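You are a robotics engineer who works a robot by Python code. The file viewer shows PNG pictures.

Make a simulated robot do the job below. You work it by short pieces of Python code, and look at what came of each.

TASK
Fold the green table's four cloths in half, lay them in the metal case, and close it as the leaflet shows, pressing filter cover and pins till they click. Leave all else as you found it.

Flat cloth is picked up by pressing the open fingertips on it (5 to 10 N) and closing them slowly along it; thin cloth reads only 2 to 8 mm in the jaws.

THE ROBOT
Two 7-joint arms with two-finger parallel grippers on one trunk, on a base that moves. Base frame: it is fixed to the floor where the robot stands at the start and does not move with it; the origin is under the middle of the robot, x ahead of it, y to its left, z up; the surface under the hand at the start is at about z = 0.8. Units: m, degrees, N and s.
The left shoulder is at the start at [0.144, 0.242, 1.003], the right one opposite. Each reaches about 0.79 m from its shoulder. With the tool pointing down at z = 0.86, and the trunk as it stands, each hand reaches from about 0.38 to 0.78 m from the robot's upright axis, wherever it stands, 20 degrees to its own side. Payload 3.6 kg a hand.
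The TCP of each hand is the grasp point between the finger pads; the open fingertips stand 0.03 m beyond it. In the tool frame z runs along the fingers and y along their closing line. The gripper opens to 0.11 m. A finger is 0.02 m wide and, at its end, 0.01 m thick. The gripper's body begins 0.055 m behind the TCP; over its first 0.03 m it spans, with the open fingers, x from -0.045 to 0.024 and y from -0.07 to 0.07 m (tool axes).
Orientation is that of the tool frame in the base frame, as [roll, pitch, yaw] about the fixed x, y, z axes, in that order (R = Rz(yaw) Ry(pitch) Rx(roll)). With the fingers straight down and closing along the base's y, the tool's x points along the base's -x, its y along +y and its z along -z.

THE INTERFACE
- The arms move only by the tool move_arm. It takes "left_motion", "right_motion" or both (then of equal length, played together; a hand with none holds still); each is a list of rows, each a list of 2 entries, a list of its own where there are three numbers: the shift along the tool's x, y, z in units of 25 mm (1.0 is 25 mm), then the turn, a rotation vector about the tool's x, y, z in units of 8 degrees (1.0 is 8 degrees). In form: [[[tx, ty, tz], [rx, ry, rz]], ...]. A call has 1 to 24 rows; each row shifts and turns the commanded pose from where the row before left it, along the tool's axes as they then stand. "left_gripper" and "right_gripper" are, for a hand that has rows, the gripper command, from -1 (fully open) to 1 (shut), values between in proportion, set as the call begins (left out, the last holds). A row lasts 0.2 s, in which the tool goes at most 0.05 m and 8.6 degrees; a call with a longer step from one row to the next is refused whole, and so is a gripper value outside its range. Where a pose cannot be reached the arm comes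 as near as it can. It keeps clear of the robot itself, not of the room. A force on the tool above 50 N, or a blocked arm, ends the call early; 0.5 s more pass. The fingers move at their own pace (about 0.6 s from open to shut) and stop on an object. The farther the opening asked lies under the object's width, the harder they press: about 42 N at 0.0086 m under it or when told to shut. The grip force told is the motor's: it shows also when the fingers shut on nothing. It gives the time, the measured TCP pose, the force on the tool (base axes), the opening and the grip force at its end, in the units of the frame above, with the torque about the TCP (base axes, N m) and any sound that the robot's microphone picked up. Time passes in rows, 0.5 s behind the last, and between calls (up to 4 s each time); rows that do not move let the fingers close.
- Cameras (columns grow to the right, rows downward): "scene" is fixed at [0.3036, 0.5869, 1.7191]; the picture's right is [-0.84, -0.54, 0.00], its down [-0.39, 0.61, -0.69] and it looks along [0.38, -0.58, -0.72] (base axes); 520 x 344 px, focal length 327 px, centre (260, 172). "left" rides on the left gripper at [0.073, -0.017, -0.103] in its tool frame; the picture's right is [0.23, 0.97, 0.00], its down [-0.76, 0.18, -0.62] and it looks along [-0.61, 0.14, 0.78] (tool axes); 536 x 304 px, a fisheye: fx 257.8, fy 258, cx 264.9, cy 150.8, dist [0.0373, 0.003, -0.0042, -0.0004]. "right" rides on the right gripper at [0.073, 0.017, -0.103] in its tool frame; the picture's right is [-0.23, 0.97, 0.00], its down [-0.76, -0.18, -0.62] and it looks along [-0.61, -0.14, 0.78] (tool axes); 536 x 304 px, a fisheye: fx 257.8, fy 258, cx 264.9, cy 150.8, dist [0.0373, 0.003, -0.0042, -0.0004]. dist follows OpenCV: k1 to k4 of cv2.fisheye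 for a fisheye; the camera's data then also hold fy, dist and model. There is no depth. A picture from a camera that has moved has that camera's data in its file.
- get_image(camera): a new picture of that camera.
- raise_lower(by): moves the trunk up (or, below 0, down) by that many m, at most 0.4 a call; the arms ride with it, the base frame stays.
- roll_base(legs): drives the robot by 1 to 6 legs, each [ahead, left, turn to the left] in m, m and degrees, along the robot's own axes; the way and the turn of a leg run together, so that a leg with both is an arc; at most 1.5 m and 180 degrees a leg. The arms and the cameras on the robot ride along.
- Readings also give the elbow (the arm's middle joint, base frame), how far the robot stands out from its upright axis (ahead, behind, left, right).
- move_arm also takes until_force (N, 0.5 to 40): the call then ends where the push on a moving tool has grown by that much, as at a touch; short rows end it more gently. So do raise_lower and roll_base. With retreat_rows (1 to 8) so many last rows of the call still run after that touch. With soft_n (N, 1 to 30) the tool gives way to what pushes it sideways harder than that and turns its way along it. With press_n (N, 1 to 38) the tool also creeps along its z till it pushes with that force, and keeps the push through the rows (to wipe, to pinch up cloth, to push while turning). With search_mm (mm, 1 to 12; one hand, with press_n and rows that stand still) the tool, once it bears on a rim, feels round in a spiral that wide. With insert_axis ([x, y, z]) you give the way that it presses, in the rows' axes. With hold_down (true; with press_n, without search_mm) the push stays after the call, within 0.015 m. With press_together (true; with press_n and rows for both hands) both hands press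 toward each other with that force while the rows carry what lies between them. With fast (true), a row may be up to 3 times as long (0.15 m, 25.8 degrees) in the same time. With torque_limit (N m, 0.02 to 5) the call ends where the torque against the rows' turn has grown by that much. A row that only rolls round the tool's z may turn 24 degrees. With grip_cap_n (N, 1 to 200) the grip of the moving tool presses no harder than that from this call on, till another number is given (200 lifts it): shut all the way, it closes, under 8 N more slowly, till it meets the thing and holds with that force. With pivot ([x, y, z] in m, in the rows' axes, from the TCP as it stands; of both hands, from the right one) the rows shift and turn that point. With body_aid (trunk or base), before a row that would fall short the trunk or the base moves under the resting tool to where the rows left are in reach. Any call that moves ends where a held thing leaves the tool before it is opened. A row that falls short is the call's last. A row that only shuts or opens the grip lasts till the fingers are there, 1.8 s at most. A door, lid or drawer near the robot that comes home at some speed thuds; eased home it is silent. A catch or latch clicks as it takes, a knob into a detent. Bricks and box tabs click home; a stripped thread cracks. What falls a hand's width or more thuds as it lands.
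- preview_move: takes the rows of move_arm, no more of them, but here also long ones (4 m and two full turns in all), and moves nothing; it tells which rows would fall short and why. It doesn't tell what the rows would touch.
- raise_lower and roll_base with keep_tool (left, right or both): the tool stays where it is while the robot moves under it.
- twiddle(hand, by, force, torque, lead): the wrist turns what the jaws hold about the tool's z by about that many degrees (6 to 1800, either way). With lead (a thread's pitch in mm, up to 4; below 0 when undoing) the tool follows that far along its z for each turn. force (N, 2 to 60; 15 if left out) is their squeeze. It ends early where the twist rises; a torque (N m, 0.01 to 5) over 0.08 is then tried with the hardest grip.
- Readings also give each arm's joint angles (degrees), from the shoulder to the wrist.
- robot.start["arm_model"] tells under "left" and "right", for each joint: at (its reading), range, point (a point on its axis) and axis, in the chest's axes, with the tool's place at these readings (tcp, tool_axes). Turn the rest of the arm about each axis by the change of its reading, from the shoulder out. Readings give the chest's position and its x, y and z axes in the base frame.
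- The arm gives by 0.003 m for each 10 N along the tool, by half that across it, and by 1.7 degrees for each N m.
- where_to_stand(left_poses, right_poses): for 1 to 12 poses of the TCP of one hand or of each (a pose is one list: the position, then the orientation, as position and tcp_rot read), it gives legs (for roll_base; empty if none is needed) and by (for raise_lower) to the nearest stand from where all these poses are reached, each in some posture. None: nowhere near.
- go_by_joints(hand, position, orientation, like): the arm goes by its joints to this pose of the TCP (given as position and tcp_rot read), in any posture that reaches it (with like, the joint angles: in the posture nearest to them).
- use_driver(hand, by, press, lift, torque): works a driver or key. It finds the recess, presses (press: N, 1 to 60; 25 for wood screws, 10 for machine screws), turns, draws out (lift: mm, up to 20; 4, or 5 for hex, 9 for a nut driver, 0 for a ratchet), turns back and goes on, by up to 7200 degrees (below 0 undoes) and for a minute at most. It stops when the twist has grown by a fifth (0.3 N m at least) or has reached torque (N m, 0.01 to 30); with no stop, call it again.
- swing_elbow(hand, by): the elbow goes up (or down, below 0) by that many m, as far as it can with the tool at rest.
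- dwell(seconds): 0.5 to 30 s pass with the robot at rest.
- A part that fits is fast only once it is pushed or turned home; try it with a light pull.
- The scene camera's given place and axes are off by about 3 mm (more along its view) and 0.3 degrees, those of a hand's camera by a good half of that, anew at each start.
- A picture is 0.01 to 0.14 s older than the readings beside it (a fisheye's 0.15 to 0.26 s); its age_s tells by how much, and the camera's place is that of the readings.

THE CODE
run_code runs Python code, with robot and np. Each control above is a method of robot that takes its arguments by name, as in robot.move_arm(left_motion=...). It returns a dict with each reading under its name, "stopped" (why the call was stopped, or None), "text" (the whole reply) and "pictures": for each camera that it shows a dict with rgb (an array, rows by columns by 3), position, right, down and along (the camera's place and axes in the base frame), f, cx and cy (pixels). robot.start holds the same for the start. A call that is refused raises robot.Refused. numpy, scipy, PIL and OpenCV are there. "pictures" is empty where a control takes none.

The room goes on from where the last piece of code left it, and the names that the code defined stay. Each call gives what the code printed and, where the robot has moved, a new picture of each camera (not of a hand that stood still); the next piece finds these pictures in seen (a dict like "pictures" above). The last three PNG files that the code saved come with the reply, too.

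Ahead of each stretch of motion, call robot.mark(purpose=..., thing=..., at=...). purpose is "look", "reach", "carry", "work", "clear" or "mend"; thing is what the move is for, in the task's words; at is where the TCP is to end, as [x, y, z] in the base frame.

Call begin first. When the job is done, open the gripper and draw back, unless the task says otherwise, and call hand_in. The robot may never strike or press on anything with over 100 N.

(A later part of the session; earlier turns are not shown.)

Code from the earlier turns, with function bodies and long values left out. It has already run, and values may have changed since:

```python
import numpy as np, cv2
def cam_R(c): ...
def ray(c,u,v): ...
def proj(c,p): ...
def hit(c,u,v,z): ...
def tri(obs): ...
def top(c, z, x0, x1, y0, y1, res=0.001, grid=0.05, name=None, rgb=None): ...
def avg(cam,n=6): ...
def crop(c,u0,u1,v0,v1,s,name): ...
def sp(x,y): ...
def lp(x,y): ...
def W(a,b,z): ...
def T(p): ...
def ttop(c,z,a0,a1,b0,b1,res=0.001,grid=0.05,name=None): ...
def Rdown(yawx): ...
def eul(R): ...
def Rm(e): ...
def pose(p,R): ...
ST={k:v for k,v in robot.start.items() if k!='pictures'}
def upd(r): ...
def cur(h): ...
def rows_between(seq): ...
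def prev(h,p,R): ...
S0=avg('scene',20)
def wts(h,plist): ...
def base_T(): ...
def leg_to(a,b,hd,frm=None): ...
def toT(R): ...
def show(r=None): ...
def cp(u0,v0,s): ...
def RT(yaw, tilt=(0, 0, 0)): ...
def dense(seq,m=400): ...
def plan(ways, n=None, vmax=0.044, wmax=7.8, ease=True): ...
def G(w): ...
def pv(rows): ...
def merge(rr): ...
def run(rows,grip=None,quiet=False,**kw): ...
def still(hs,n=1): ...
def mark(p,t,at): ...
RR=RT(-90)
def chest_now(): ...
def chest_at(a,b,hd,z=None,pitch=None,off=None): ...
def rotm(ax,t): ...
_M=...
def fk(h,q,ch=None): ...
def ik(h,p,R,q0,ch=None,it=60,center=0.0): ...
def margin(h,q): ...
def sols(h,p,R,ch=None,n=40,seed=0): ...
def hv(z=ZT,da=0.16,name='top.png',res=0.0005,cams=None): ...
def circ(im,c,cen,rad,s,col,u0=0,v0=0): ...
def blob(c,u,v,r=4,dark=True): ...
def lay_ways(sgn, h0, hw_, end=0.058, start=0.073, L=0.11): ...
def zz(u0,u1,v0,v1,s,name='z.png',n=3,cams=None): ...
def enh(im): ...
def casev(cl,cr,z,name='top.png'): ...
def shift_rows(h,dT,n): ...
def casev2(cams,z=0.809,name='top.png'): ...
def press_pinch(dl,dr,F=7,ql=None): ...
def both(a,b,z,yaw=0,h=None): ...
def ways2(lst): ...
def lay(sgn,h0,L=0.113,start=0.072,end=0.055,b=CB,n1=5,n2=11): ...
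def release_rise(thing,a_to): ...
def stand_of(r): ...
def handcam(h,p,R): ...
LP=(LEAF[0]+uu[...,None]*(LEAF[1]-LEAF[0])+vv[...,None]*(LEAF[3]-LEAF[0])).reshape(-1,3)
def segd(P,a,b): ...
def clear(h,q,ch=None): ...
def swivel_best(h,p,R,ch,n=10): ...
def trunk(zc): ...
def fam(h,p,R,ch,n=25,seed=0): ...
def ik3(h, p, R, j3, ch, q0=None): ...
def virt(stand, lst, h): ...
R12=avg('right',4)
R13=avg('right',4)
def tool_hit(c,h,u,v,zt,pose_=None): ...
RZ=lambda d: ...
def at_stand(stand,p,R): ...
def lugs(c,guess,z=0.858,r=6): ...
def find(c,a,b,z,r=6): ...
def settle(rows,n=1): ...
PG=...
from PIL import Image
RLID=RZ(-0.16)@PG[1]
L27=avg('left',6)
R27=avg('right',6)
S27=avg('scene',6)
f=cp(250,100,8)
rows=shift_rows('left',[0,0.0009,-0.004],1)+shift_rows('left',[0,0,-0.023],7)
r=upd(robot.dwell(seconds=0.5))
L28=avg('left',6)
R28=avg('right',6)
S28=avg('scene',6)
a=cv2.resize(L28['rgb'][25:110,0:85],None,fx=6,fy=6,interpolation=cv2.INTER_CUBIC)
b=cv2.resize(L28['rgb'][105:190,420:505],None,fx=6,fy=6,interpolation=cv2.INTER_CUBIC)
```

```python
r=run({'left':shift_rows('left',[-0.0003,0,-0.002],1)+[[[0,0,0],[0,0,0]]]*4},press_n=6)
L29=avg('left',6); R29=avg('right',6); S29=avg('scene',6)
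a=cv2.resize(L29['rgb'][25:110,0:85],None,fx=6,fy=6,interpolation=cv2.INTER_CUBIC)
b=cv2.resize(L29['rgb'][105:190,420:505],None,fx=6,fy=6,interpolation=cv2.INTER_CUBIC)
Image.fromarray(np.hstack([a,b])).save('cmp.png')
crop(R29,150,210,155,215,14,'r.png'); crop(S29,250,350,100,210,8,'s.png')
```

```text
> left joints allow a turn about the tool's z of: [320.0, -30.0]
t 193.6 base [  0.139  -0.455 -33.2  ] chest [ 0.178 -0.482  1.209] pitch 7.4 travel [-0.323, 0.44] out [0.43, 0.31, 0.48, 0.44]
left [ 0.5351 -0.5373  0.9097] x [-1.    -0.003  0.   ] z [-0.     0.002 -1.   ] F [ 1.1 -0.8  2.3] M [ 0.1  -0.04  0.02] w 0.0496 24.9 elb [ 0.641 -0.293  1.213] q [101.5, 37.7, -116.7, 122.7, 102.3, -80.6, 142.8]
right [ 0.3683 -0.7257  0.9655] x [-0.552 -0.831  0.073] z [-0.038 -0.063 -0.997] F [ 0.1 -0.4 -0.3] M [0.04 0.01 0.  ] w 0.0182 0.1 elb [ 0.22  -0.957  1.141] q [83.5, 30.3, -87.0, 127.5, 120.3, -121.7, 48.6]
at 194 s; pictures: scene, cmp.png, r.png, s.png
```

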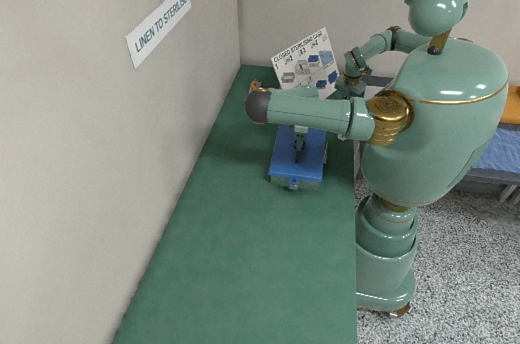

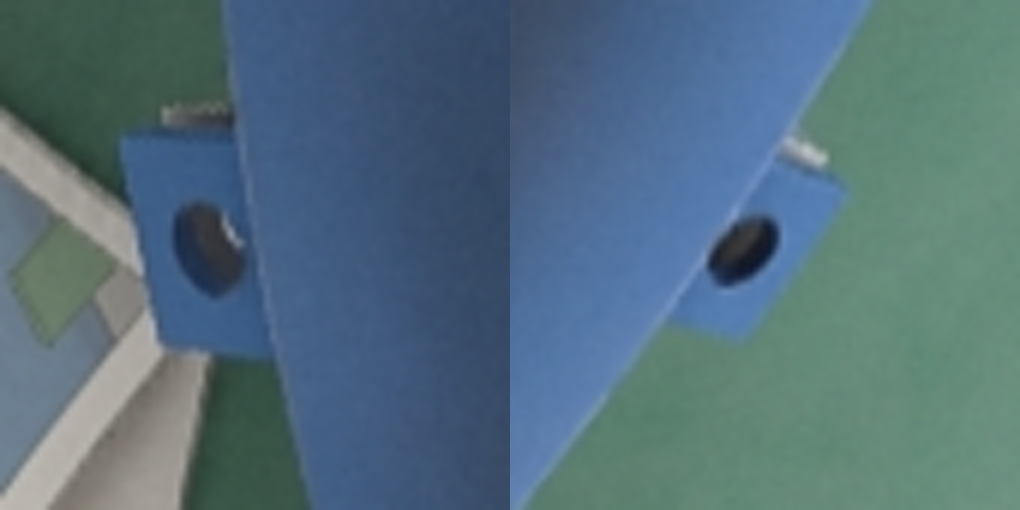

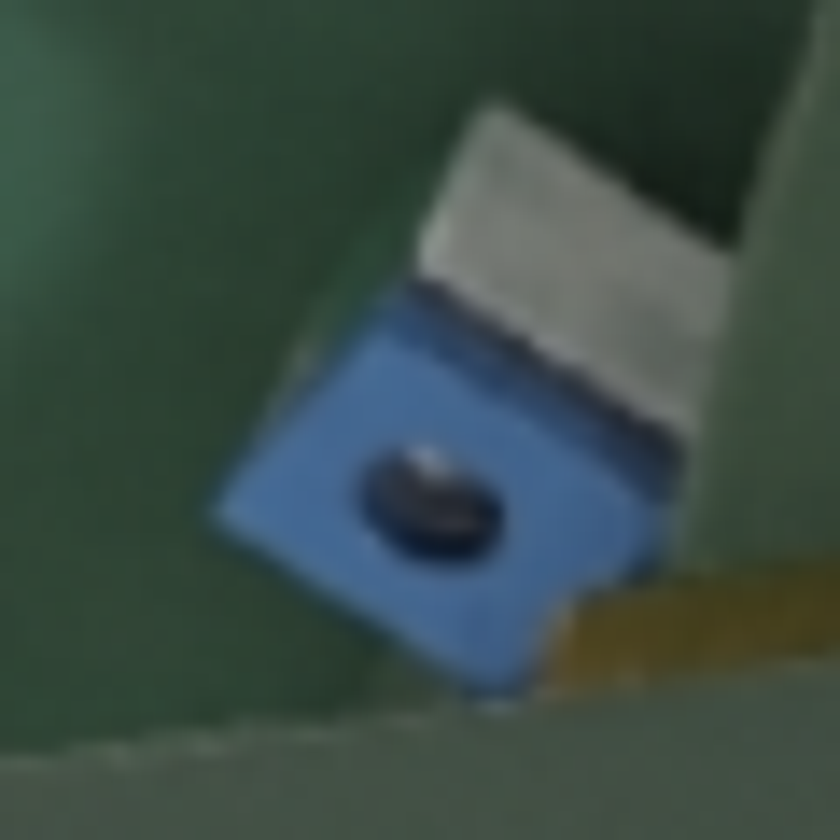

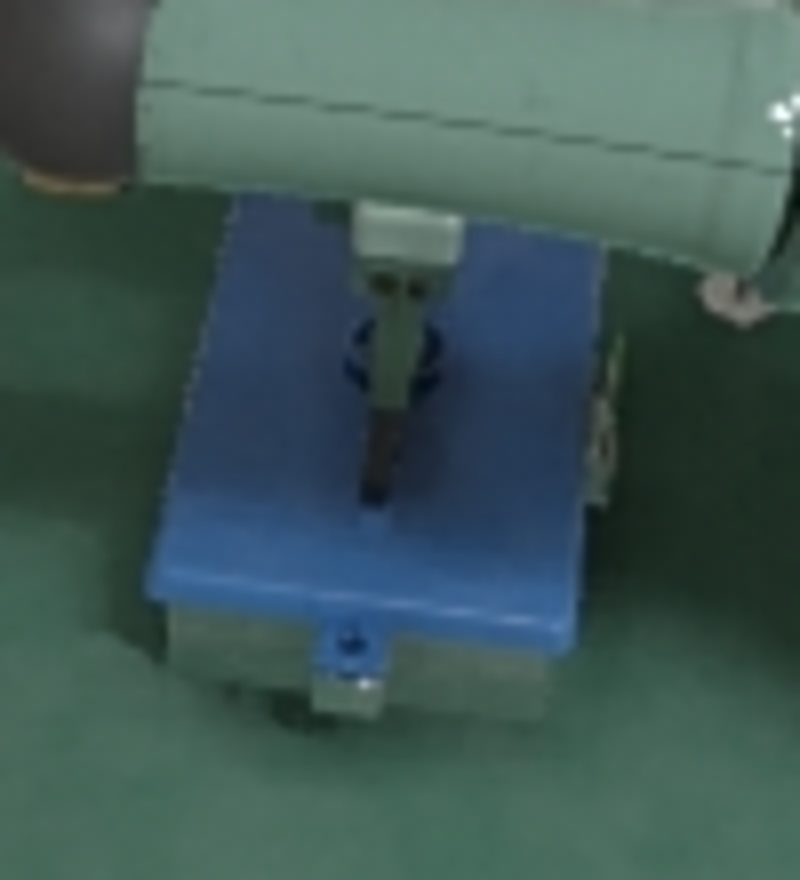

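```python
mark('work','lid',cur('left')[0])
r=run({'left':[[[0,0,0],[0,0,0]]]*5},press_n=22)
L30=avg('left',6); R30=avg('right',6)
a=cv2.resize(L30['rgb'][25:110,0:85],None,fx=6,fy=6,interpolation=cv2.INTER_CUBIC)
b=cv2.resize(L30['rgb'][105:190,420:505],None,fx=6,fy=6,interpolation=cv2.INTER_CUBIC)
Image.fromarray(np.hstack([a,b])).save('cmp.png')
crop(R30,150,210,155,215,14,'r.png'); crop(R30,0,150,0,260,4,'s.png')
```

```text
> left joints allow a turn about the tool's z of: [320.0, -30.0]
t 194.9 base [  0.139  -0.455 -33.2  ] chest [ 0.177 -0.481  1.21 ] pitch 7.3 travel [-0.323, 0.44] out [0.43, 0.31, 0.48, 0.44]
left [ 0.5346 -0.5372  0.9083] x [-1.    -0.003 -0.003] z [ 0.003  0.    -1.   ] F [ 2.3  3.2 16.5] M [ 0.11 -0.08  0.03] w 0.0498 25.4 elb [ 0.641 -0.294  1.212] q [101.2, 37.5, -116.7, 122.6, 101.8, -80.5, 142.9]
right [ 0.3682 -0.7249  0.9656] x [-0.552 -0.831  0.073] z [-0.038 -0.063 -0.997] F [-0.1 -0.2 -0.2] M [ 0.02 -0.01  0.  ] w 0.0182 0.1 elb [ 0.22  -0.957  1.141] q [83.5, 30.3, -87.0, 127.5, 120.3, -121.7, 48.6]
at 195 s; pictures: scene, cmp.png, r.png, s.png
```

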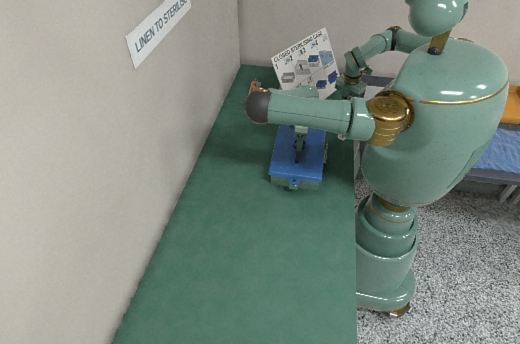

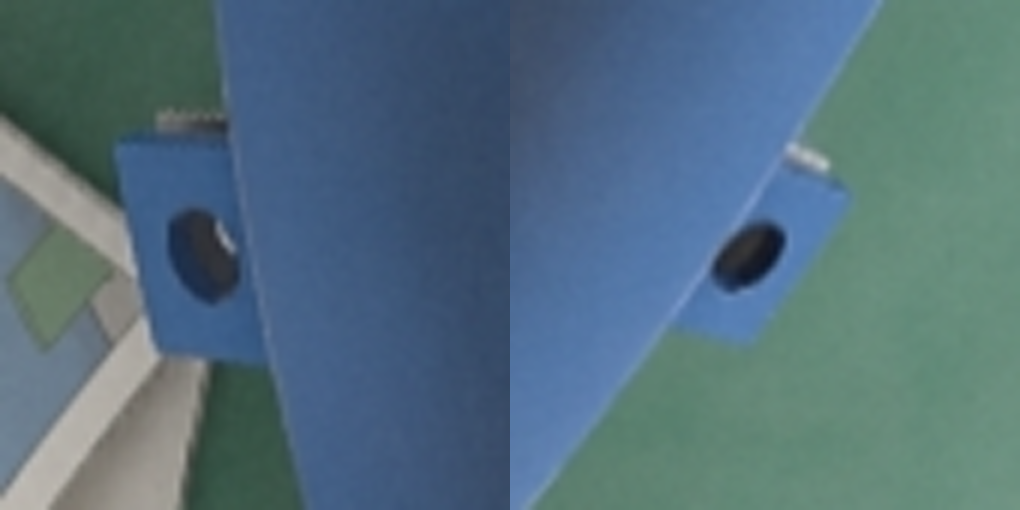

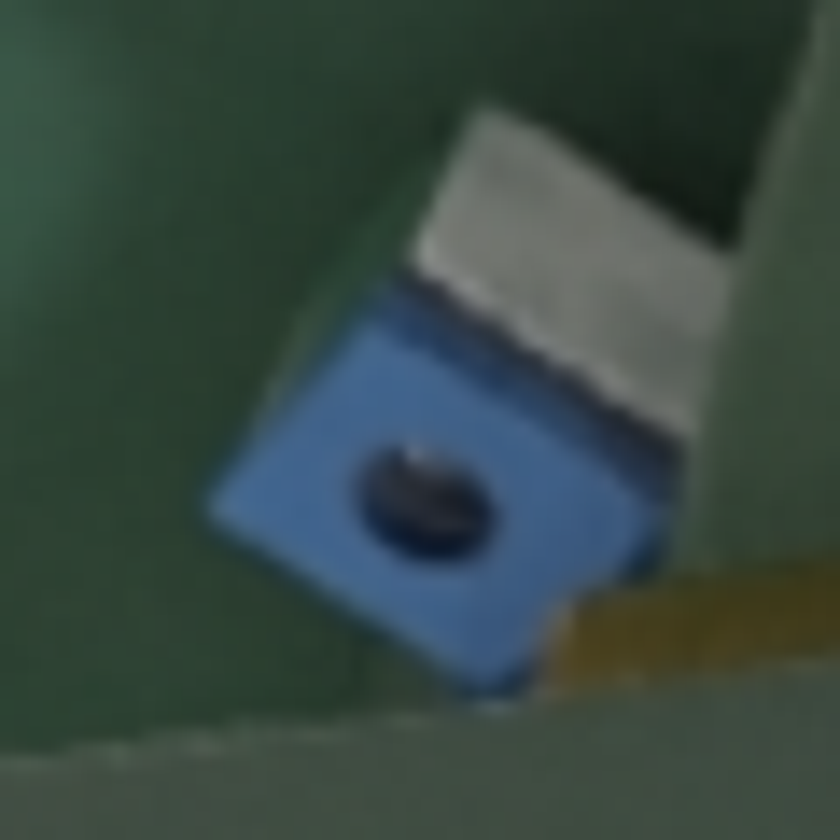

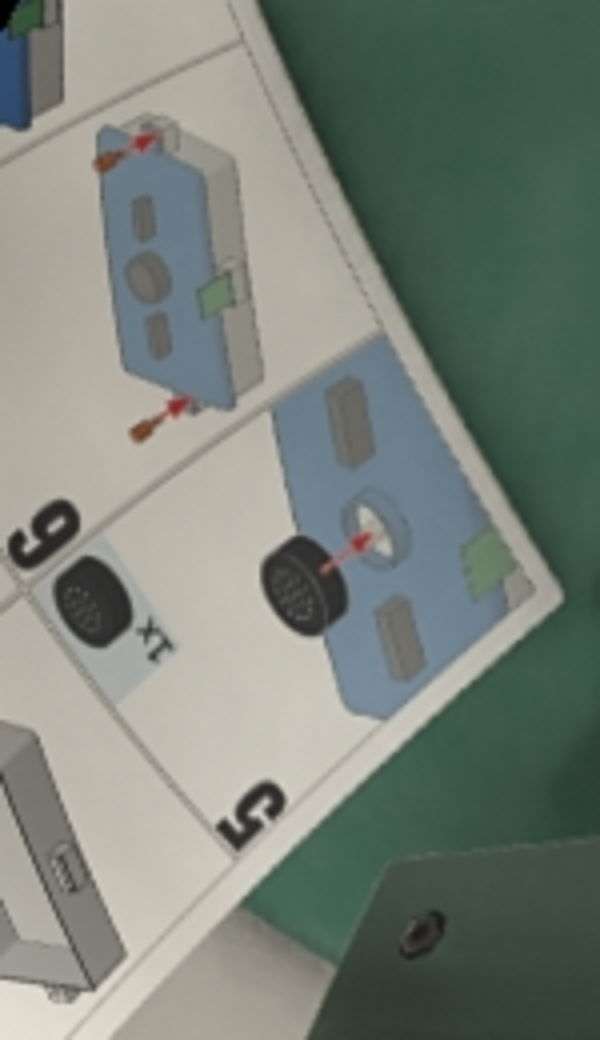

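```python
R31=avg('right',10); L31=avg('left',10); S31=avg('scene',10)
crop(R31,257,317,32,92,15,'r.png'); crop(L31,215,315,62,162,9,'l.png'); crop(S31,328,358,120,150,28,'s.png')
print(np.round(T(R31['position']),4), np.round(T(L31['position']),4))
```

```text
[ 0.3187 -0.7688  1.0732] [ 0.4605 -0.5549  1.0105]
at 195 s; pictures: r.png, l.png, s.png
```

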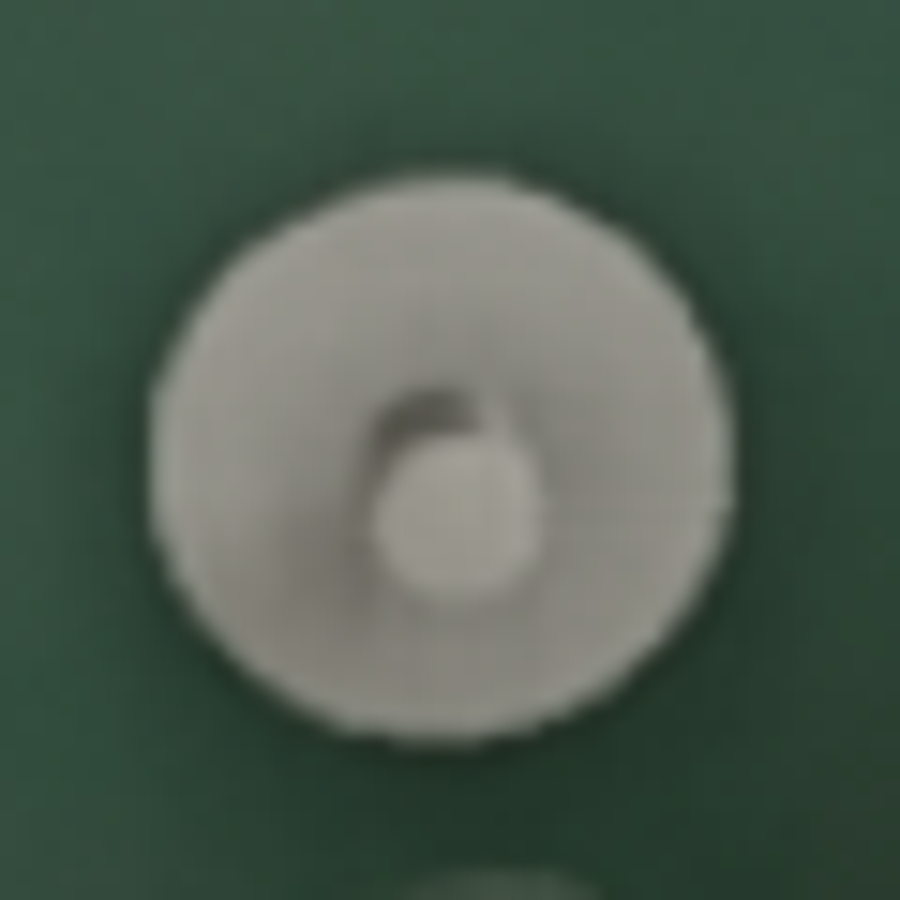

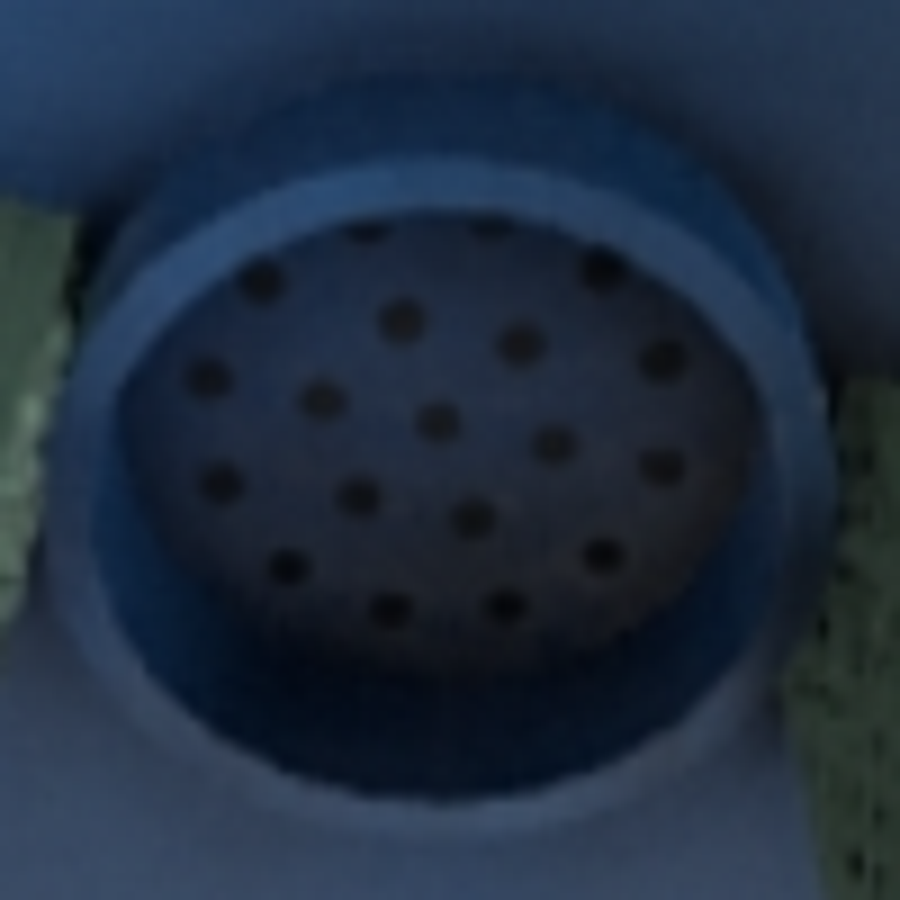

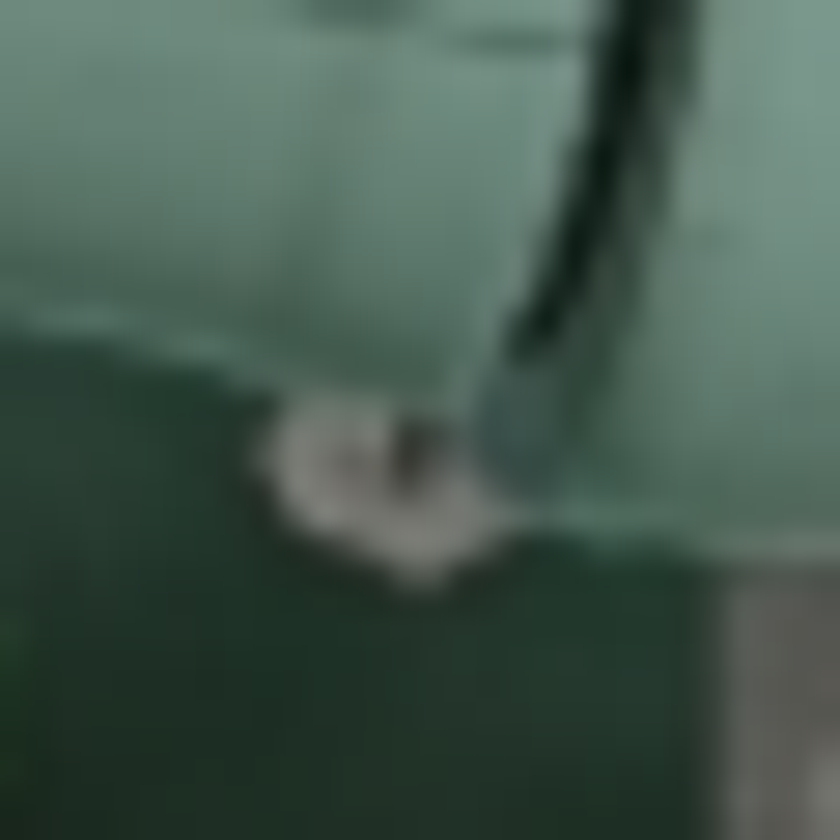

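```python
def circ(c,pts,z):
    P=np.array([T(hit(c,u,v,z))[:2] for u,v in pts])
    A=np.c_[2*P,np.ones(len(P))]; s=np.linalg.lstsq(A,(P**2).sum(1),rcond=None)[0]
    r=np.sqrt(s[2]+s[0]**2+s[1]**2); return np.round(s[:2],4),round(2*r,4),round(np.std(np.linalg.norm(P-s[:2],axis=1)),5)
def edgepts(c,u0,v0,r0,r1,ch=None,n=48,sign=-1,angs=None):
    from scipy.ndimage import map_coordinates,gaussian_filter1d
    im=c['rgb'].astype(float); g=im[...,0] if ch is None else im@np.array(ch,float)
    out=[]
    for t in (np.linspace(0,2*np.pi,n,endpoint=False) if angs is None else np.radians(angs)):
        rr=np.arange(r0,r1,0.1); pr=map_coordinates(g,[v0+rr*np.sin(t),u0+rr*np.cos(t)],order=3)
        d=gaussian_filter1d(pr,4,order=1)*sign; k=np.argmax(d); out.append((u0+rr[k]*np.cos(t),v0+rr[k]*np.sin(t)))
    return out
f=cp(257,32,15); u0,v0=f(443,458)
E=edgepts(R31,u0,v0,14,24)
for z in (0.801,0.803,0.805): print('disc',z,circ(R31,E,z))
K=[f(*p) for p in [(375,520),(458,433),(543,515),(458,603),(400,460),(517,575)]]
for z in (0.811,0.815,0.819,0.823,0.827): print('knob top',z,circ(R31,K,z))
f=cp(215,62,9)
CI=[f(*p) for p in [(92,500),(130,380),(250,257),(440,210),(620,257),(745,370),(785,510),(740,660),(600,772),(440,802),(280,768),(140,660)]]
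CO=[f(*p) for p in [(45,510),(90,345),(230,215),(440,157),(640,210),(790,345),(837,490),(775,680),(620,800),(440,838),(260,800),(100,680)]]
for z in (0.888,0.89,0.891,0.892,0.894): print('collar',z,circ(L31,CI,z),circ(L31,CO,z))
for z in (0.876,0.878,0.88): print('floor centre',np.round(T(hit(L31,*f(438,422),z)),4))
```

```text
disc 0.801 (array([ 0.3596, -0.7064]), np.float64(0.0417), np.float64(0.00016))
disc 0.803 (array([ 0.3593, -0.7069]), np.float64(0.0414), np.float64(0.00015))
disc 0.805 (array([ 0.359 , -0.7073]), np.float64(0.0411), np.float64(0.00015))
knob top 0.811 (array([ 0.36  , -0.7052]), np.float64(0.0119), np.float64(0.00016))
knob top 0.815 (array([ 0.3593, -0.7061]), np.float64(0.0117), np.float64(0.00015))
knob top 0.819 (array([ 0.3587, -0.7071]), np.float64(0.0115), np.float64(0.00015))
knob top 0.823 (array([ 0.3581, -0.7081]), np.float64(0.0113), np.float64(0.00015))
knob top 0.827 (array([ 0.3574, -0.709 ]), np.float64(0.0111), np.float64(0.00015))
collar 0.888 (array([ 0.5351, -0.5378]), np.float64(0.0433), np.float64(0.00013)) (array([ 0.5351, -0.5378]), np.float64(0.0494), np.float64(0.00014))
collar 0.89 (array([ 0.5339, -0.5381]), np.float64(0.0425), np.float64(0.00012)) (array([ 0.5339, -0.5381]), np.float64(0.0486), np.float64(0.00013))
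collar 0.891 (array([ 0.5333, -0.5382]), np.float64(0.0422), np.float64(0.00012)) (array([ 0.5333, -0.5382]), np.float64(0.0482), np.float64(0.00013))
collar 0.892 (array([ 0.5327, -0.5383]), np.float64(0.0418), np.float64(0.00012)) (array([ 0.5327, -0.5383]), np.float64(0.0478), np.float64(0.00013))
collar 0.894 (array([ 0.5315, -0.5386]), np.float64(0.0411), np.float64(0.00012)) (array([ 0.5314, -0.5386]), np.float64(0.047), np.float64(0.00013))
floor centre [ 0.5342 -0.5381  0.876 ]
floor centre [ 0.5331 -0.5384  0.878 ]
floor centre [ 0.532  -0.5386  0.88  ]
at 195 s; pictures: none, as the robot has not moved
```

```python
print(LP.shape, np.round(T(LP).min(0),3), np.round(T(LP).max(0),3))
p,R,pts_,axs=fk('left',ST['left_joint angles'])
print(np.round(T(np.array(pts_)),3), np.round(T(p),3))
print(np.linalg.norm(pts_[3]-pts_[1]),np.linalg.norm(pts_[5]-pts_[3]),np.linalg.norm(p-pts_[5]))
for j in robot.start['arm_model']['left']['joints'] if 'joints' in robot.start['arm_model']['left'] else []: print(j)
crop(R12,0,536,0,304,2,'r.png'); crop(R13,0,536,0,304,2,'l.png')
```

```text
(1333, 3) [ 0.361 -1.21   0.808] [ 0.7   -0.774  1.065]
[[ 0.289 -0.347  1.207]
 [ 0.326 -0.29   1.207]
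 [ 0.419 -0.283  1.212]
 [ 0.639 -0.293  1.212]
 [ 0.623 -0.38   1.172]
 [ 0.533 -0.537  1.099]
 [ 0.533 -0.537  1.044]] [ 0.533 -0.537  0.909]
0.31334884291706666 0.289476882559076 0.18998918585732863
at 195 s; pictures: r.png, l.png
```

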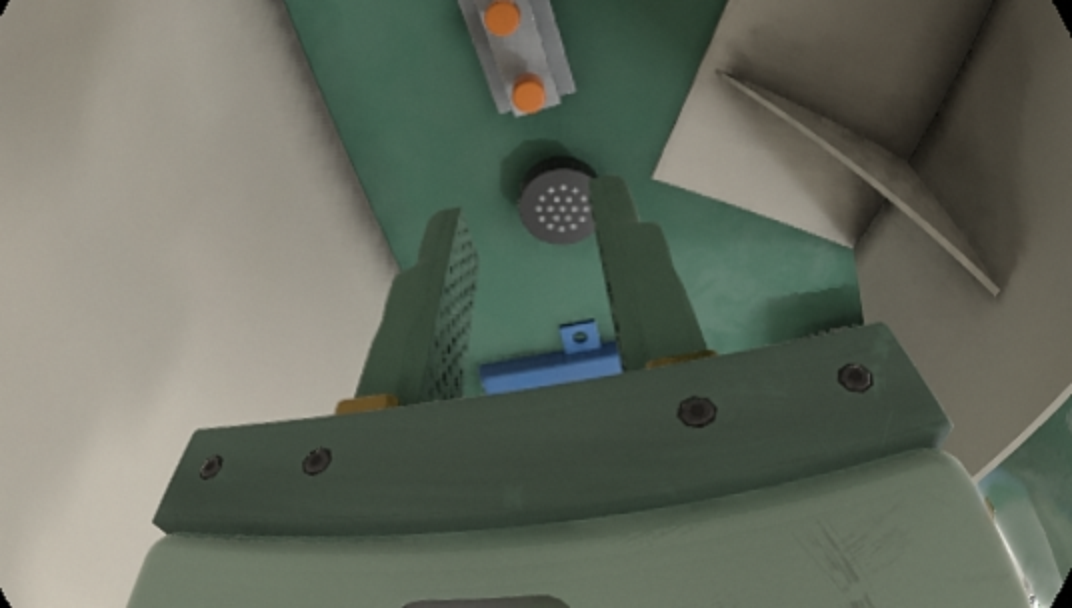

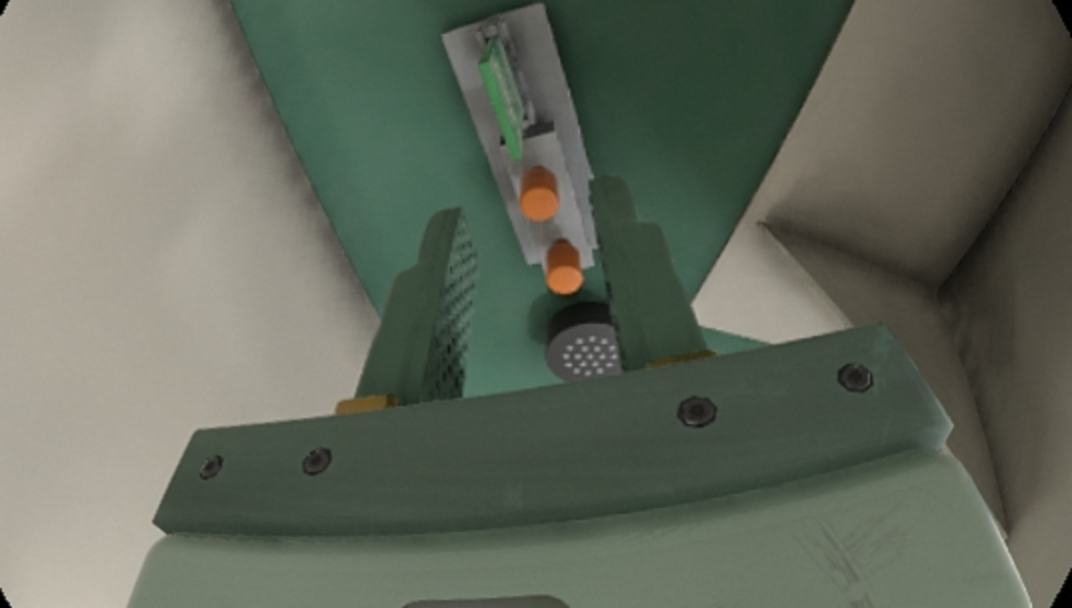

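```python
S1st=(0.195,-0.475,30.)
def sols(h,p,R,ch,q0,j3s=range(-130,-40,10)):
    out=[]
    for j3 in j3s:
        q,e,pt=ik3(h,p,R,j3,ch,q0)
        if e<1e-3: out.append((j3,np.round(T(pt[3]),2).tolist(),clear(h,q,ch),round(margin(h,q))))
    return out
ch=chest_at(*S1st)
print(np.round(T(ch[0]),3))
for lean in (0,15,25,30,35,45):
    R=RT(-90,(-lean,0,0)); tip=W(0.803,-0.871,0.808); p=tip-0.027*R[:,2]
    print('lean',lean,np.round(T(p),3),np.round(toT(R)[:,2],2))
    for s in sols('right',p,R,ch,[80,45,-90,55,110,-85,-30],range(-120,-60,10)): print('   ',s)
```

```text
[ 0.235 -0.452  1.21 ]
lean 0 [ 0.803 -0.871  0.835] [ 0.  0. -1.]
    (-120, [0.56, -0.9, 1.19], (np.float64(-0.011), 'fore'), 27)
    (-110, [0.56, -0.9, 1.18], (np.float64(-0.012), 'fore'), 37)
    (-100, [0.56, -0.9, 1.18], (np.float64(-0.013), 'fore'), 46)
    (-90, [0.56, -0.9, 1.18], (np.float64(-0.013), 'fore'), 47)
    (-80, [0.56, -0.9, 1.18], (np.float64(-0.014), 'fore'), 47)
    (-70, [0.56, -0.9, 1.18], (np.float64(-0.015), 'fore'), 48)
lean 15 [ 0.803 -0.864  0.834] [-0.   -0.26 -0.97]
    (-120, [0.58, -0.89, 1.19], (np.float64(-0.02), 'fore'), 27)
    (-110, [0.58, -0.89, 1.18], (np.float64(-0.023), 'fore'), 37)
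    (-100, [0.57, -0.89, 1.18], (np.float64(-0.024), 'fore'), 47)
    (-90, [0.57, -0.89, 1.17], (np.float64(-0.026), 'fore'), 57)
    (-80, [0.57, -0.89, 1.17], (np.float64(-0.028), 'fore'), 63)
    (-70, [0.57, -0.89, 1.17], (np.float64(-0.03), 'fore'), 63)
lean 25 [ 0.803 -0.86   0.832] [-0.   -0.42 -0.91]
    (-120, [0.59, -0.87, 1.18], (np.float64(-0.01), 'fore'), 27)
    (-110, [0.59, -0.88, 1.17], (np.float64(-0.013), 'fore'), 37)
    (-100, [0.59, -0.88, 1.17], (np.float64(-0.016), 'fore'), 47)
    (-90, [0.58, -0.88, 1.16], (np.float64(-0.018), 'fore'), 57)
    (-80, [0.58, -0.88, 1.16], (np.float64(-0.02), 'fore'), 62)
    (-70, [0.58, -0.88, 1.15], (np.float64(-0.022), 'fore'), 62)
lean 30 [ 0.803 -0.858  0.831] [-0.   -0.5  -0.87]
    (-120, [0.6, -0.86, 1.18], (np.float64(-0.003), 'fore'), 27)
    (-110, [0.6, -0.87, 1.17], (np.float64(-0.006), 'fore'), 37)
    (-100, [0.59, -0.87, 1.16], (np.float64(-0.009), 'fore'), 47)
    (-90, [0.59, -0.87, 1.16], (np.float64(-0.011), 'fore'), 57)
    (-80, [0.58, -0.87, 1.15], (np.float64(-0.013), 'fore'), 62)
    (-70, [0.58, -0.88, 1.14], (np.float64(-0.015), 'fore'), 62)
lean 35 [ 0.803 -0.856  0.83 ] [-0.   -0.57 -0.82]
    (-120, [0.61, -0.85, 1.17], (np.float64(0.005), 'fore'), 27)
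    (-110, [0.6, -0.86, 1.16], (np.float64(0.001), 'fore'), 37)
    (-100, [0.6, -0.86, 1.16], (np.float64(-0.002), 'fore'), 47)
    (-90, [0.59, -0.86, 1.15], (np.float64(-0.004), 'fore'), 57)
    (-80, [0.59, -0.87, 1.14], (np.float64(-0.007), 'fore'), 63)
    (-70, [0.59, -0.87, 1.13], (np.float64(-0.008), 'fore'), 63)
lean 45 [ 0.803 -0.852  0.827] [-0.   -0.71 -0.71]
    (-120, [0.62, -0.83, 1.16], (np.float64(0.019), 'fore'), 27)
    (-110, [0.62, -0.84, 1.15], (np.float64(0.015), 'fore'), 37)
    (-100, [0.61, -0.84, 1.14], (np.float64(0.01), 'fore'), 47)
    (-90, [0.61, -0.85, 1.13], (np.float64(0.007), 'fore'), 57)
    (-80, [0.6, -0.85, 1.12], (np.float64(0.004), 'fore'), 55)
    (-70, [0.59, -0.85, 1.11], (np.float64(0.001), 'fore'), 52)
at 195 s; pictures: none, as the robot has not moved
```

```python
import itertools,time
def best(h,p,R,ch,q0=[80,45,-90,55,110,-85,-30],j3s=(-95,)):
    out=[]
    for j3 in j3s:
        q,e,pt=ik3(h,p,R,j3,ch,q0)
        if e<1e-3: out.append((float(clear(h,q,ch)[0]),clear(h,q,ch)[1],round(q[3]),round(margin(h,q))))
    return min(out) if out else None
t0=time.time()
for b,hd,z in itertools.product((-0.475,-0.44,-0.40),(15,30,45,60),(1.21,1.28)):
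    ch=chest_at(0.195,b,hd,z=z)
    res=[]
    for lean in (0,25,35,45):
        R=RT(-90,(-lean,0,0)); p=W(0.803,-0.871,0.808)-0.027*R[:,2]
        s=best('right',p,R,ch); res.append((s[0],s[2]) if s else None)
    pr=[]
    for pp in ((0.805,-0.958),(0.8085,-1.0015)):
        s=best('right',W(*pp,0.862),RR,ch); pr.append((s[0],s[2]) if s else None)
    print(b,hd,z,'cover',res,'pins',pr)
print(time.time()-t0)
```

```text
-0.475 15 1.21 cover [(-0.029, 61), (-0.021, 68), (-0.004, 67), (0.011, 63)] pins [(-0.003, 47), (-0.006, 25)]
-0.475 15 1.28 cover [(-0.02, 47), (-0.003, 54), (0.019, 51), (0.04, 45)] pins [(0.007, 27), None]
-0.475 30 1.21 cover [(-0.013, 73), (-0.017, 82), (-0.003, 81), (0.009, 79)] pins [(0.015, 58), (0.015, 43)]
-0.475 30 1.28 cover [(-0.002, 62), (0.003, 70), (0.017, 69), (0.033, 65)] pins [(0.027, 46), (0.01, 14)]
-0.475 45 1.21 cover [(0.008, 76), (0.018, 87), (0.029, 88), (0.039, 87)] pins [None, None]
-0.475 45 1.28 cover [(0.016, 65), (0.035, 76), (0.048, 76), (0.061, 73)] pins [None, None]
-0.475 60 1.21 cover [None, (0.074, 85), (0.079, 87), (0.089, 87)] pins [None, None]
-0.475 60 1.28 cover [None, (0.075, 73), (0.079, 75), (0.089, 74)] pins [None, None]
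-0.44 15 1.21 cover [(-0.033, 55), (-0.009, 65), (0.008, 65), (0.023, 62)] pins [(-0.009, 34), None]
-0.44 15 1.28 cover [(-0.025, 39), (0.009, 51), (0.03, 49), (0.052, 43)] pins [None, None]
-0.44 30 1.21 cover [(-0.017, 67), (-0.005, 78), (0.011, 79), (0.024, 77)] pins [(0.008, 48), (-0.006, 18)]
-0.44 30 1.28 cover [(-0.008, 55), (0.013, 66), (0.03, 66), (0.047, 62)] pins [(0.014, 29), None]
-0.44 45 1.21 cover [(0.007, 68), (0.03, 82), (0.044, 84), (0.056, 84)] pins [None, None]
-0.44 45 1.28 cover [None, (0.044, 71), (0.06, 72), (0.075, 70)] pins [None, None]
-0.44 60 1.21 cover [None, (0.075, 79), (0.079, 82), (0.089, 82)] pins [None, None]
-0.44 60 1.28 cover [None, (0.075, 67), (0.079, 69), (0.089, 69)] pins [None, None]
-0.4 15 1.21 cover [(-0.037, 46), (0.004, 61), (0.022, 61), (0.038, 59)] pins [None, None]
-0.4 15 1.28 cover [(-0.022, 21), (0.023, 45), (0.045, 44), (0.067, 39)] pins [None, None]
-0.4 30 1.21 cover [(-0.023, 58), (0.01, 73), (0.028, 74), (0.042, 74)] pins [(-0.006, 27), None]
-0.4 30 1.28 cover [(-0.011, 43), (0.026, 60), (0.046, 61), (0.064, 58)] pins [None, None]
-0.4 45 1.21 cover [None, (0.044, 76), (0.061, 79), (0.076, 79)] pins [None, None]
-0.4 45 1.28 cover [None, (0.055, 64), (0.074, 66), (0.089, 65)] pins [None, None]
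-0.4 60 1.21 cover [None, None, (0.079, 75), (0.089, 76)] pins [None, None]
-0.4 60 1.28 cover [None, None, (0.079, 61), (0.089, 61)] pins [None, None]
0.46407532691955566
at 195 s; pictures: none, as the robot has not moved
```

```python
print(_M['right']['rg'])
for hd in (30,35,40,45):
  for z in (1.21,1.25):
    ch=chest_at(0.195,-0.475,hd,z=z)
    print('hd',hd,'z',z)
    for name,p,R in [('cover0',W(0.803,-0.871,0.835),RR),('cover30',W(0.803,-0.858,0.831),RT(-90,(-30,0,0))),('pin1',W(0.805,-0.958,0.862),RR),('pin2',W(0.8085,-1.0015,0.862),RR)]:
        o=[]
        for j3 in (-130,-110,-90,-70,-50):
            for q0 in ([80,45,-90,55,110,-85,-30],[100,70,-90,55,110,-85,-30],[60,70,-90,55,110,-85,-30]):
                q,e,pt=ik3('right',p,R,j3,ch,q0)
                if e<1e-3: o.append((j3,float(clear('right',q,ch)[0]),np.round(q).astype(int).tolist())); break
        print('  ',name,[(a,b) for a,b,c in o], o[len(o)//2][2] if o else None)
```

```text
[[ -66.  170.]
 [ -23.  147.]
 [-147.  147.]
 [   2.  144.]
 [-164.  164.]
 [-164.  164.]
 [-172.  172.]]
hd 30 z 1.21
   cover0 [(-130, -0.01), (-110, -0.012), (-90, -0.013), (-70, -0.015), (-50, -0.017)] [62, 87, -90, 73, 117, -66, -58]
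   cover30 [(-130, 0.001), (-110, -0.006), (-90, -0.011), (-70, -0.015), (-50, -0.018)] [63, 78, -90, 82, 89, -90, -19]
   pin1 [(-130, 0.016), (-110, 0.015), (-90, 0.014), (-70, 0.014), (-50, 0.013)] [62, 89, -90, 58, 129, -71, -76]
   pin2 [(-130, 0.02), (-110, 0.017), (-90, 0.014), (-70, 0.011), (-50, 0.007)] [60, 84, -90, 43, 138, -74, -88]
hd 30 z 1.25
   cover0 [(-130, 0.0), (-110, -0.003), (-90, -0.006), (-70, -0.01), (-50, -0.014)] [57, 82, -90, 67, 118, -60, -63]
   cover30 [(-130, 0.016), (-110, 0.006), (-90, -0.001), (-70, -0.006), (-50, -0.01)] [59, 74, -90, 75, 86, -84, -20]
   pin1 [(-130, 0.029), (-110, 0.026), (-90, 0.023), (-70, 0.02), (-50, 0.016)] [56, 83, -90, 52, 132, -65, -81]
   pin2 [(-110, 0.023), (-90, 0.019), (-70, 0.015), (-50, 0.01)] [42, 77, -70, 33, 135, -74, -92]
hd 35 z 1.21
   cover0 [(-130, -0.011), (-110, -0.008), (-90, -0.006), (-70, -0.004), (-50, -0.002)] [56, 93, -90, 75, 122, -59, -63]
   cover30 [(-130, 0.002), (-110, -0.001), (-90, -0.004), (-70, -0.006), (-50, -0.009)] [59, 85, -90, 84, 89, -85, -19]
   pin1 [(-130, 0.014), (-110, 0.02), (-90, 0.023), (-70, 0.026), (-50, 0.03)] [53, 95, -90, 59, 137, -64, -83]
   pin2 [(-130, 0.022), (-110, 0.022), (-90, 0.022), (-70, 0.022), (-50, 0.022)] [48, 90, -90, 43, 149, -69, -94]
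hd 35 z 1.25
   cover0 [(-130, 0.002), (-110, 0.001), (-90, -0.0), (-70, -0.001), (-50, -0.002)] [50, 88, -90, 69, 123, -54, -68]
   cover30 [(-130, 0.02), (-110, 0.013), (-90, 0.007), (-70, 0.002), (-50, -0.003)] [54, 80, -90, 78, 87, -78, -20]
   pin1 [(-130, 0.031), (-110, 0.031), (-90, 0.03), (-70, 0.03), (-50, 0.029)] [46, 89, -90, 53, 142, -59, -88]
   pin2 [(-90, 0.025), (-70, 0.023), (-50, 0.019)] [28, 82, -70, 34, 149, -69, -98]
hd 40 z 1.21
   cover0 [(-130, -0.014), (-110, -0.004), (-90, 0.001), (-70, 0.005), (-50, 0.012)] [46, 99, -90, 76, 130, -51, -71]
   cover30 [(-130, 0.005), (-110, 0.007), (-90, 0.008), (-70, 0.01), (-50, 0.012)] [53, 92, -90, 86, 90, -77, -20]
   pin1 [(-130, 0.01), (-110, 0.026), (-90, 0.033)] [67, 100, -110, 59, 142, -62, -88]
   pin2 [(-130, 0.025)] [80, 95, -130, 42, 158, -67, -101]
hd 40 z 1.25
   cover0 [(-130, 0.003), (-110, 0.005), (-90, 0.006), (-70, 0.007), (-50, 0.009)] [40, 93, -90, 70, 133, -46, -76]
   cover30 [(-130, 0.025), (-110, 0.022), (-90, 0.019), (-70, 0.017), (-50, 0.014)] [48, 87, -90, 80, 87, -71, -20]
   pin1 [(-130, 0.034), (-110, 0.036), (-90, 0.037), (-70, 0.038)] [32, 93, -90, 53, 158, -54, -99]
   pin2 [] None
hd 45 z 1.21
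   cover0 [(-130, -0.02), (-110, 0.001), (-90, 0.009)] [63, 104, -110, 76, 132, -49, -75]
   cover30 [(-130, 0.008), (-110, 0.018), (-90, 0.025), (-70, 0.032), (-50, 0.042)] [44, 98, -90, 88, 90, -68, -21]
   pin1 [] None
   pin2 [(-130, -0.014)] [135, 114, -130, 39, 111, -90, -88]
hd 45 z 1.25
   cover0 [(-130, 0.006), (-110, 0.011), (-90, 0.014), (-70, 0.017)] [28, 97, -90, 70, 150, -39, -90]
   cover30 [(-130, 0.032), (-110, 0.033), (-90, 0.034), (-70, 0.036), (-50, 0.037)] [40, 92, -90, 81, 89, -63, -21]
   pin1 [] None
   pin2 [] None
at 195 s; pictures: none, as the robot has not moved
```

```python
r=robot.get_image(camera='left'); print(r['text'][:900])
RF=RT(-120)
ways={'left':[(W(0.535,-0.537,0.965),RLID),(W(0.555,-0.40,1.0),RT(165)),(W(0.57,-0.25,1.01),RT(145))],
      'right':[(W(0.365,-0.718,0.93),RT(-121.5)),(W(0.360,-0.708,0.89),RF),(W(0.3593,-0.7066,0.866),RF)]}
rows=settle(plan(ways)); print(pv(rows))
```

```text
taken
(13, 'every row is in reach')
at 195 s; pictures: scene
```

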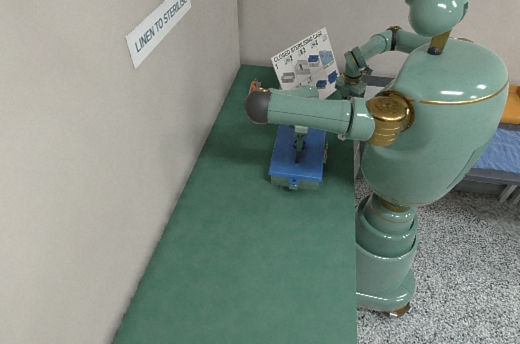

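```python
mark('clear','lid',W(0.57,-0.25,1.01))
r=run({'left':shift_rows('left',[0,0,0.003],1)+shift_rows('left',[0,0,0.002],1)},grip={'left':G(0.068)})
mark('reach','filter disc',W(0.3593,-0.7066,0.835))
rows=settle(plan(ways))
r=run(rows,grip={'right':G(0.030)})
R32=avg('right',8); crop(R32,200,340,40,180,6,'r.png')
```

```text
> left joints allow a turn about the tool's z of: [320.0, -30.0]
t 196.0 base [  0.139  -0.455 -33.2  ] chest [ 0.178 -0.482  1.209] pitch 7.4 travel [-0.323, 0.44] out [0.43, 0.31, 0.48, 0.44]
left [ 0.5334 -0.5375  0.9069] x [-1.    -0.002 -0.003] z [ 0.003 -0.002 -1.   ] F [-0.3 -0.5  3.8] M [-0.09 -0.02  0.01] w 0.0678 0.0 elb [ 0.641 -0.294  1.211] q [101.1, 37.6, -116.8, 122.9, 101.4, -80.3, 143.2]
right [ 0.3687 -0.7257  0.9655] x [-0.552 -0.831  0.073] z [-0.038 -0.063 -0.997] F [-0.1 -0.5 -0.5] M [ 0.05 -0.01  0.  ] w 0.0182 0.0 elb [ 0.22  -0.957  1.141] q [83.6, 30.3, -86.9, 127.5, 120.3, -121.7, 48.6]
  > left joints allow a turn about the tool's z of: [270.0, -100.0]
  > right joints allow a turn about the tool's z of: [130.0, -210.0]
t 199.2 base [  0.139  -0.455 -33.2  ] chest [ 0.178 -0.482  1.209] pitch 7.4 travel [-0.323, 0.44] out [0.39, 0.31, 0.61, 0.44]
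left [ 0.5705 -0.2496  1.0094] x [-0.818  0.575  0.003] z [-0.004  0.001 -1.   ] F [-0.1 -0.2 -0.1] M [ 0.03 -0.    0.01] w 0.0677 0.0 elb [0.431 0.002 1.162] q [121.8, 110.8, -111.0, 142.9, 128.3, -121.3, 73.4]
right [ 0.3594 -0.7063  0.8659] x [-0.5   -0.866  0.003] z [-0.003 -0.002 -1.   ] F [ 0.1 -0.   0. ] M [-0.01  0.01  0.01] w 0.0303 0.1 elb [ 0.186 -0.938  1.052] q [63.8, 30.8, -86.9, 124.1, 96.6, -115.5, 36.5]
at 199 s; pictures: scene, right, left, r.png
```

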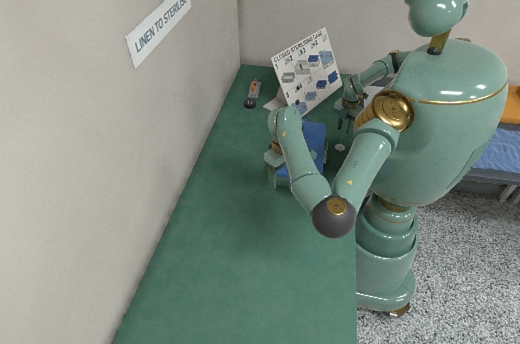

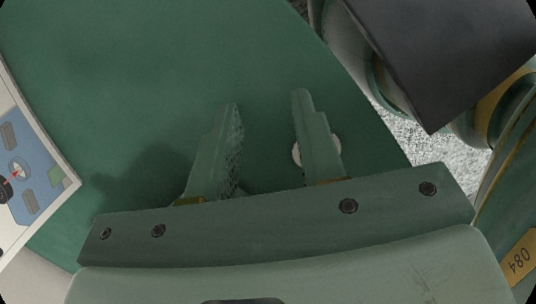

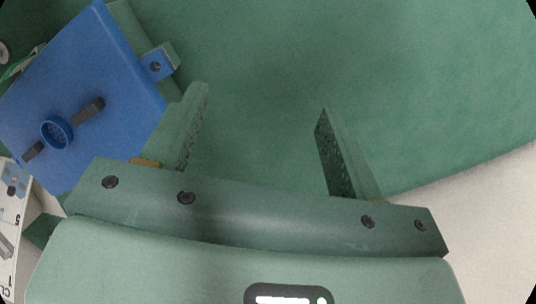

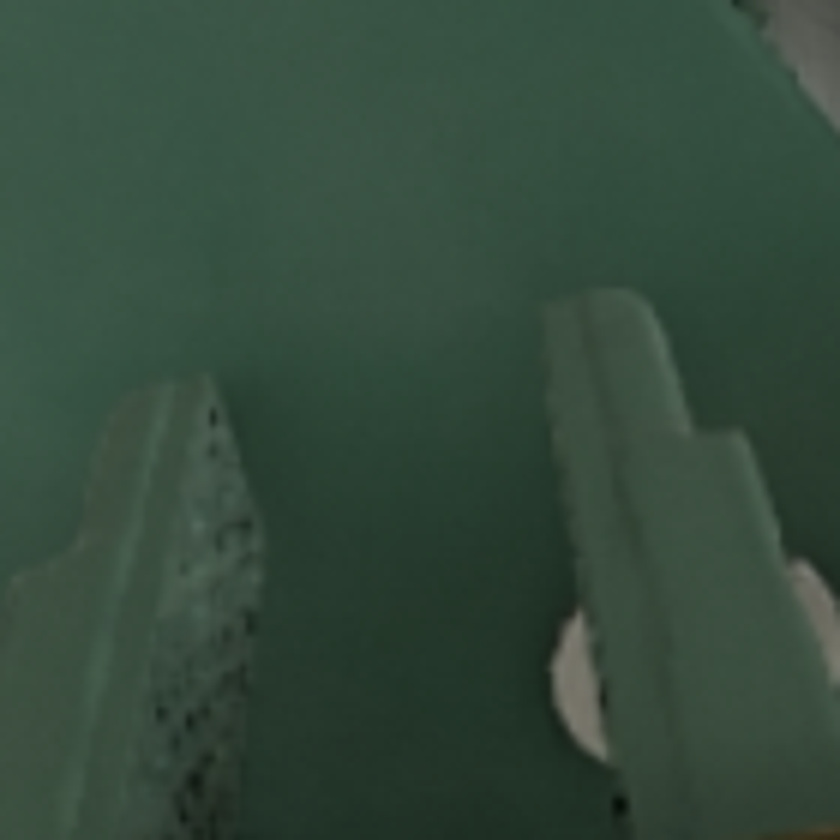

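```python
S32=avg('scene',10); L32=avg('left',8)
a=np.hstack([cv2.resize(c['rgb'][105:175,315:370],None,fx=8,fy=8,interpolation=cv2.INTER_CUBIC) for c in (S0,S31,S32)])
Image.fromarray(a).save('cmp.png')
crop(R32,260,380,100,200,8,'r.png'); crop(L32,0,200,0,220,4,'l.png')
print(np.round(T(hit(R32,317,152,0.803)),4), np.round(T(hit(S32,340,147.5,0.803)),4), np.round(T(hit(S31,342,136.5,0.803)),4))
print(np.round(T(R32['position']),4), proj(R32,W(0.3593,-0.7066,0.803)))
print(r['text'])
```

```text
[ 0.3677 -0.6329  0.803 ] [ 0.3627 -0.6381  0.803 ] [ 0.3555 -0.7121  0.803 ]
[ 0.3091 -0.7597  0.9688] [263.87207297  84.92116503]
time: 199.2
left_position: [0.6225, -0.0166, 1.0094]
left_tcp_rot: [-179.9, -0.2, 167.0]
left_force: [0.0, -0.2, -0.1]
left_torque: [0.03, 0.01, 0.01]
left_grip_width: 0.0677
left_gripper_force: 0.0
left_joint angles: [121.8, 110.8, -111.0, 142.9, 128.3, -121.3, 73.4]
left_elbow: [0.3991, 0.1638, 1.1619]
right_position: [0.5987, -0.5192, 0.8659]
right_tcp_rot: [179.9, -0.2, -97.9]
right_force: [0.1, 0.0, 0.0]
right_torque: [-0.01, 0.01, 0.01]
right_grip_width: 0.0303
right_gripper_force: 0.1
right_joint angles: [63.8, 30.8, -86.9, 124.1, 96.6, -115.5, 36.5]
right_elbow: [0.5249, -0.799, 1.052]
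left joints allow a turn about the tool's z of: [270.0, -100.0]
right joints allow a turn about the tool's z of: [130.0, -210.0]
trunk travel left (down, up): [-0.323, 0.44]
robot x, y, heading: [0.2998, -0.3698, -11.1]
stands out: [0.39, 0.31, 0.61, 0.44]
chest position: [0.3466, -0.3794, 1.2089]
chest axes: [[0.9728, -0.1929, -0.1286], [0.1945, 0.9809, -0.0001], [0.1262, -0.0249, 0.9917]]
at 199 s; pictures: cmp.png, r.png, l.png
```

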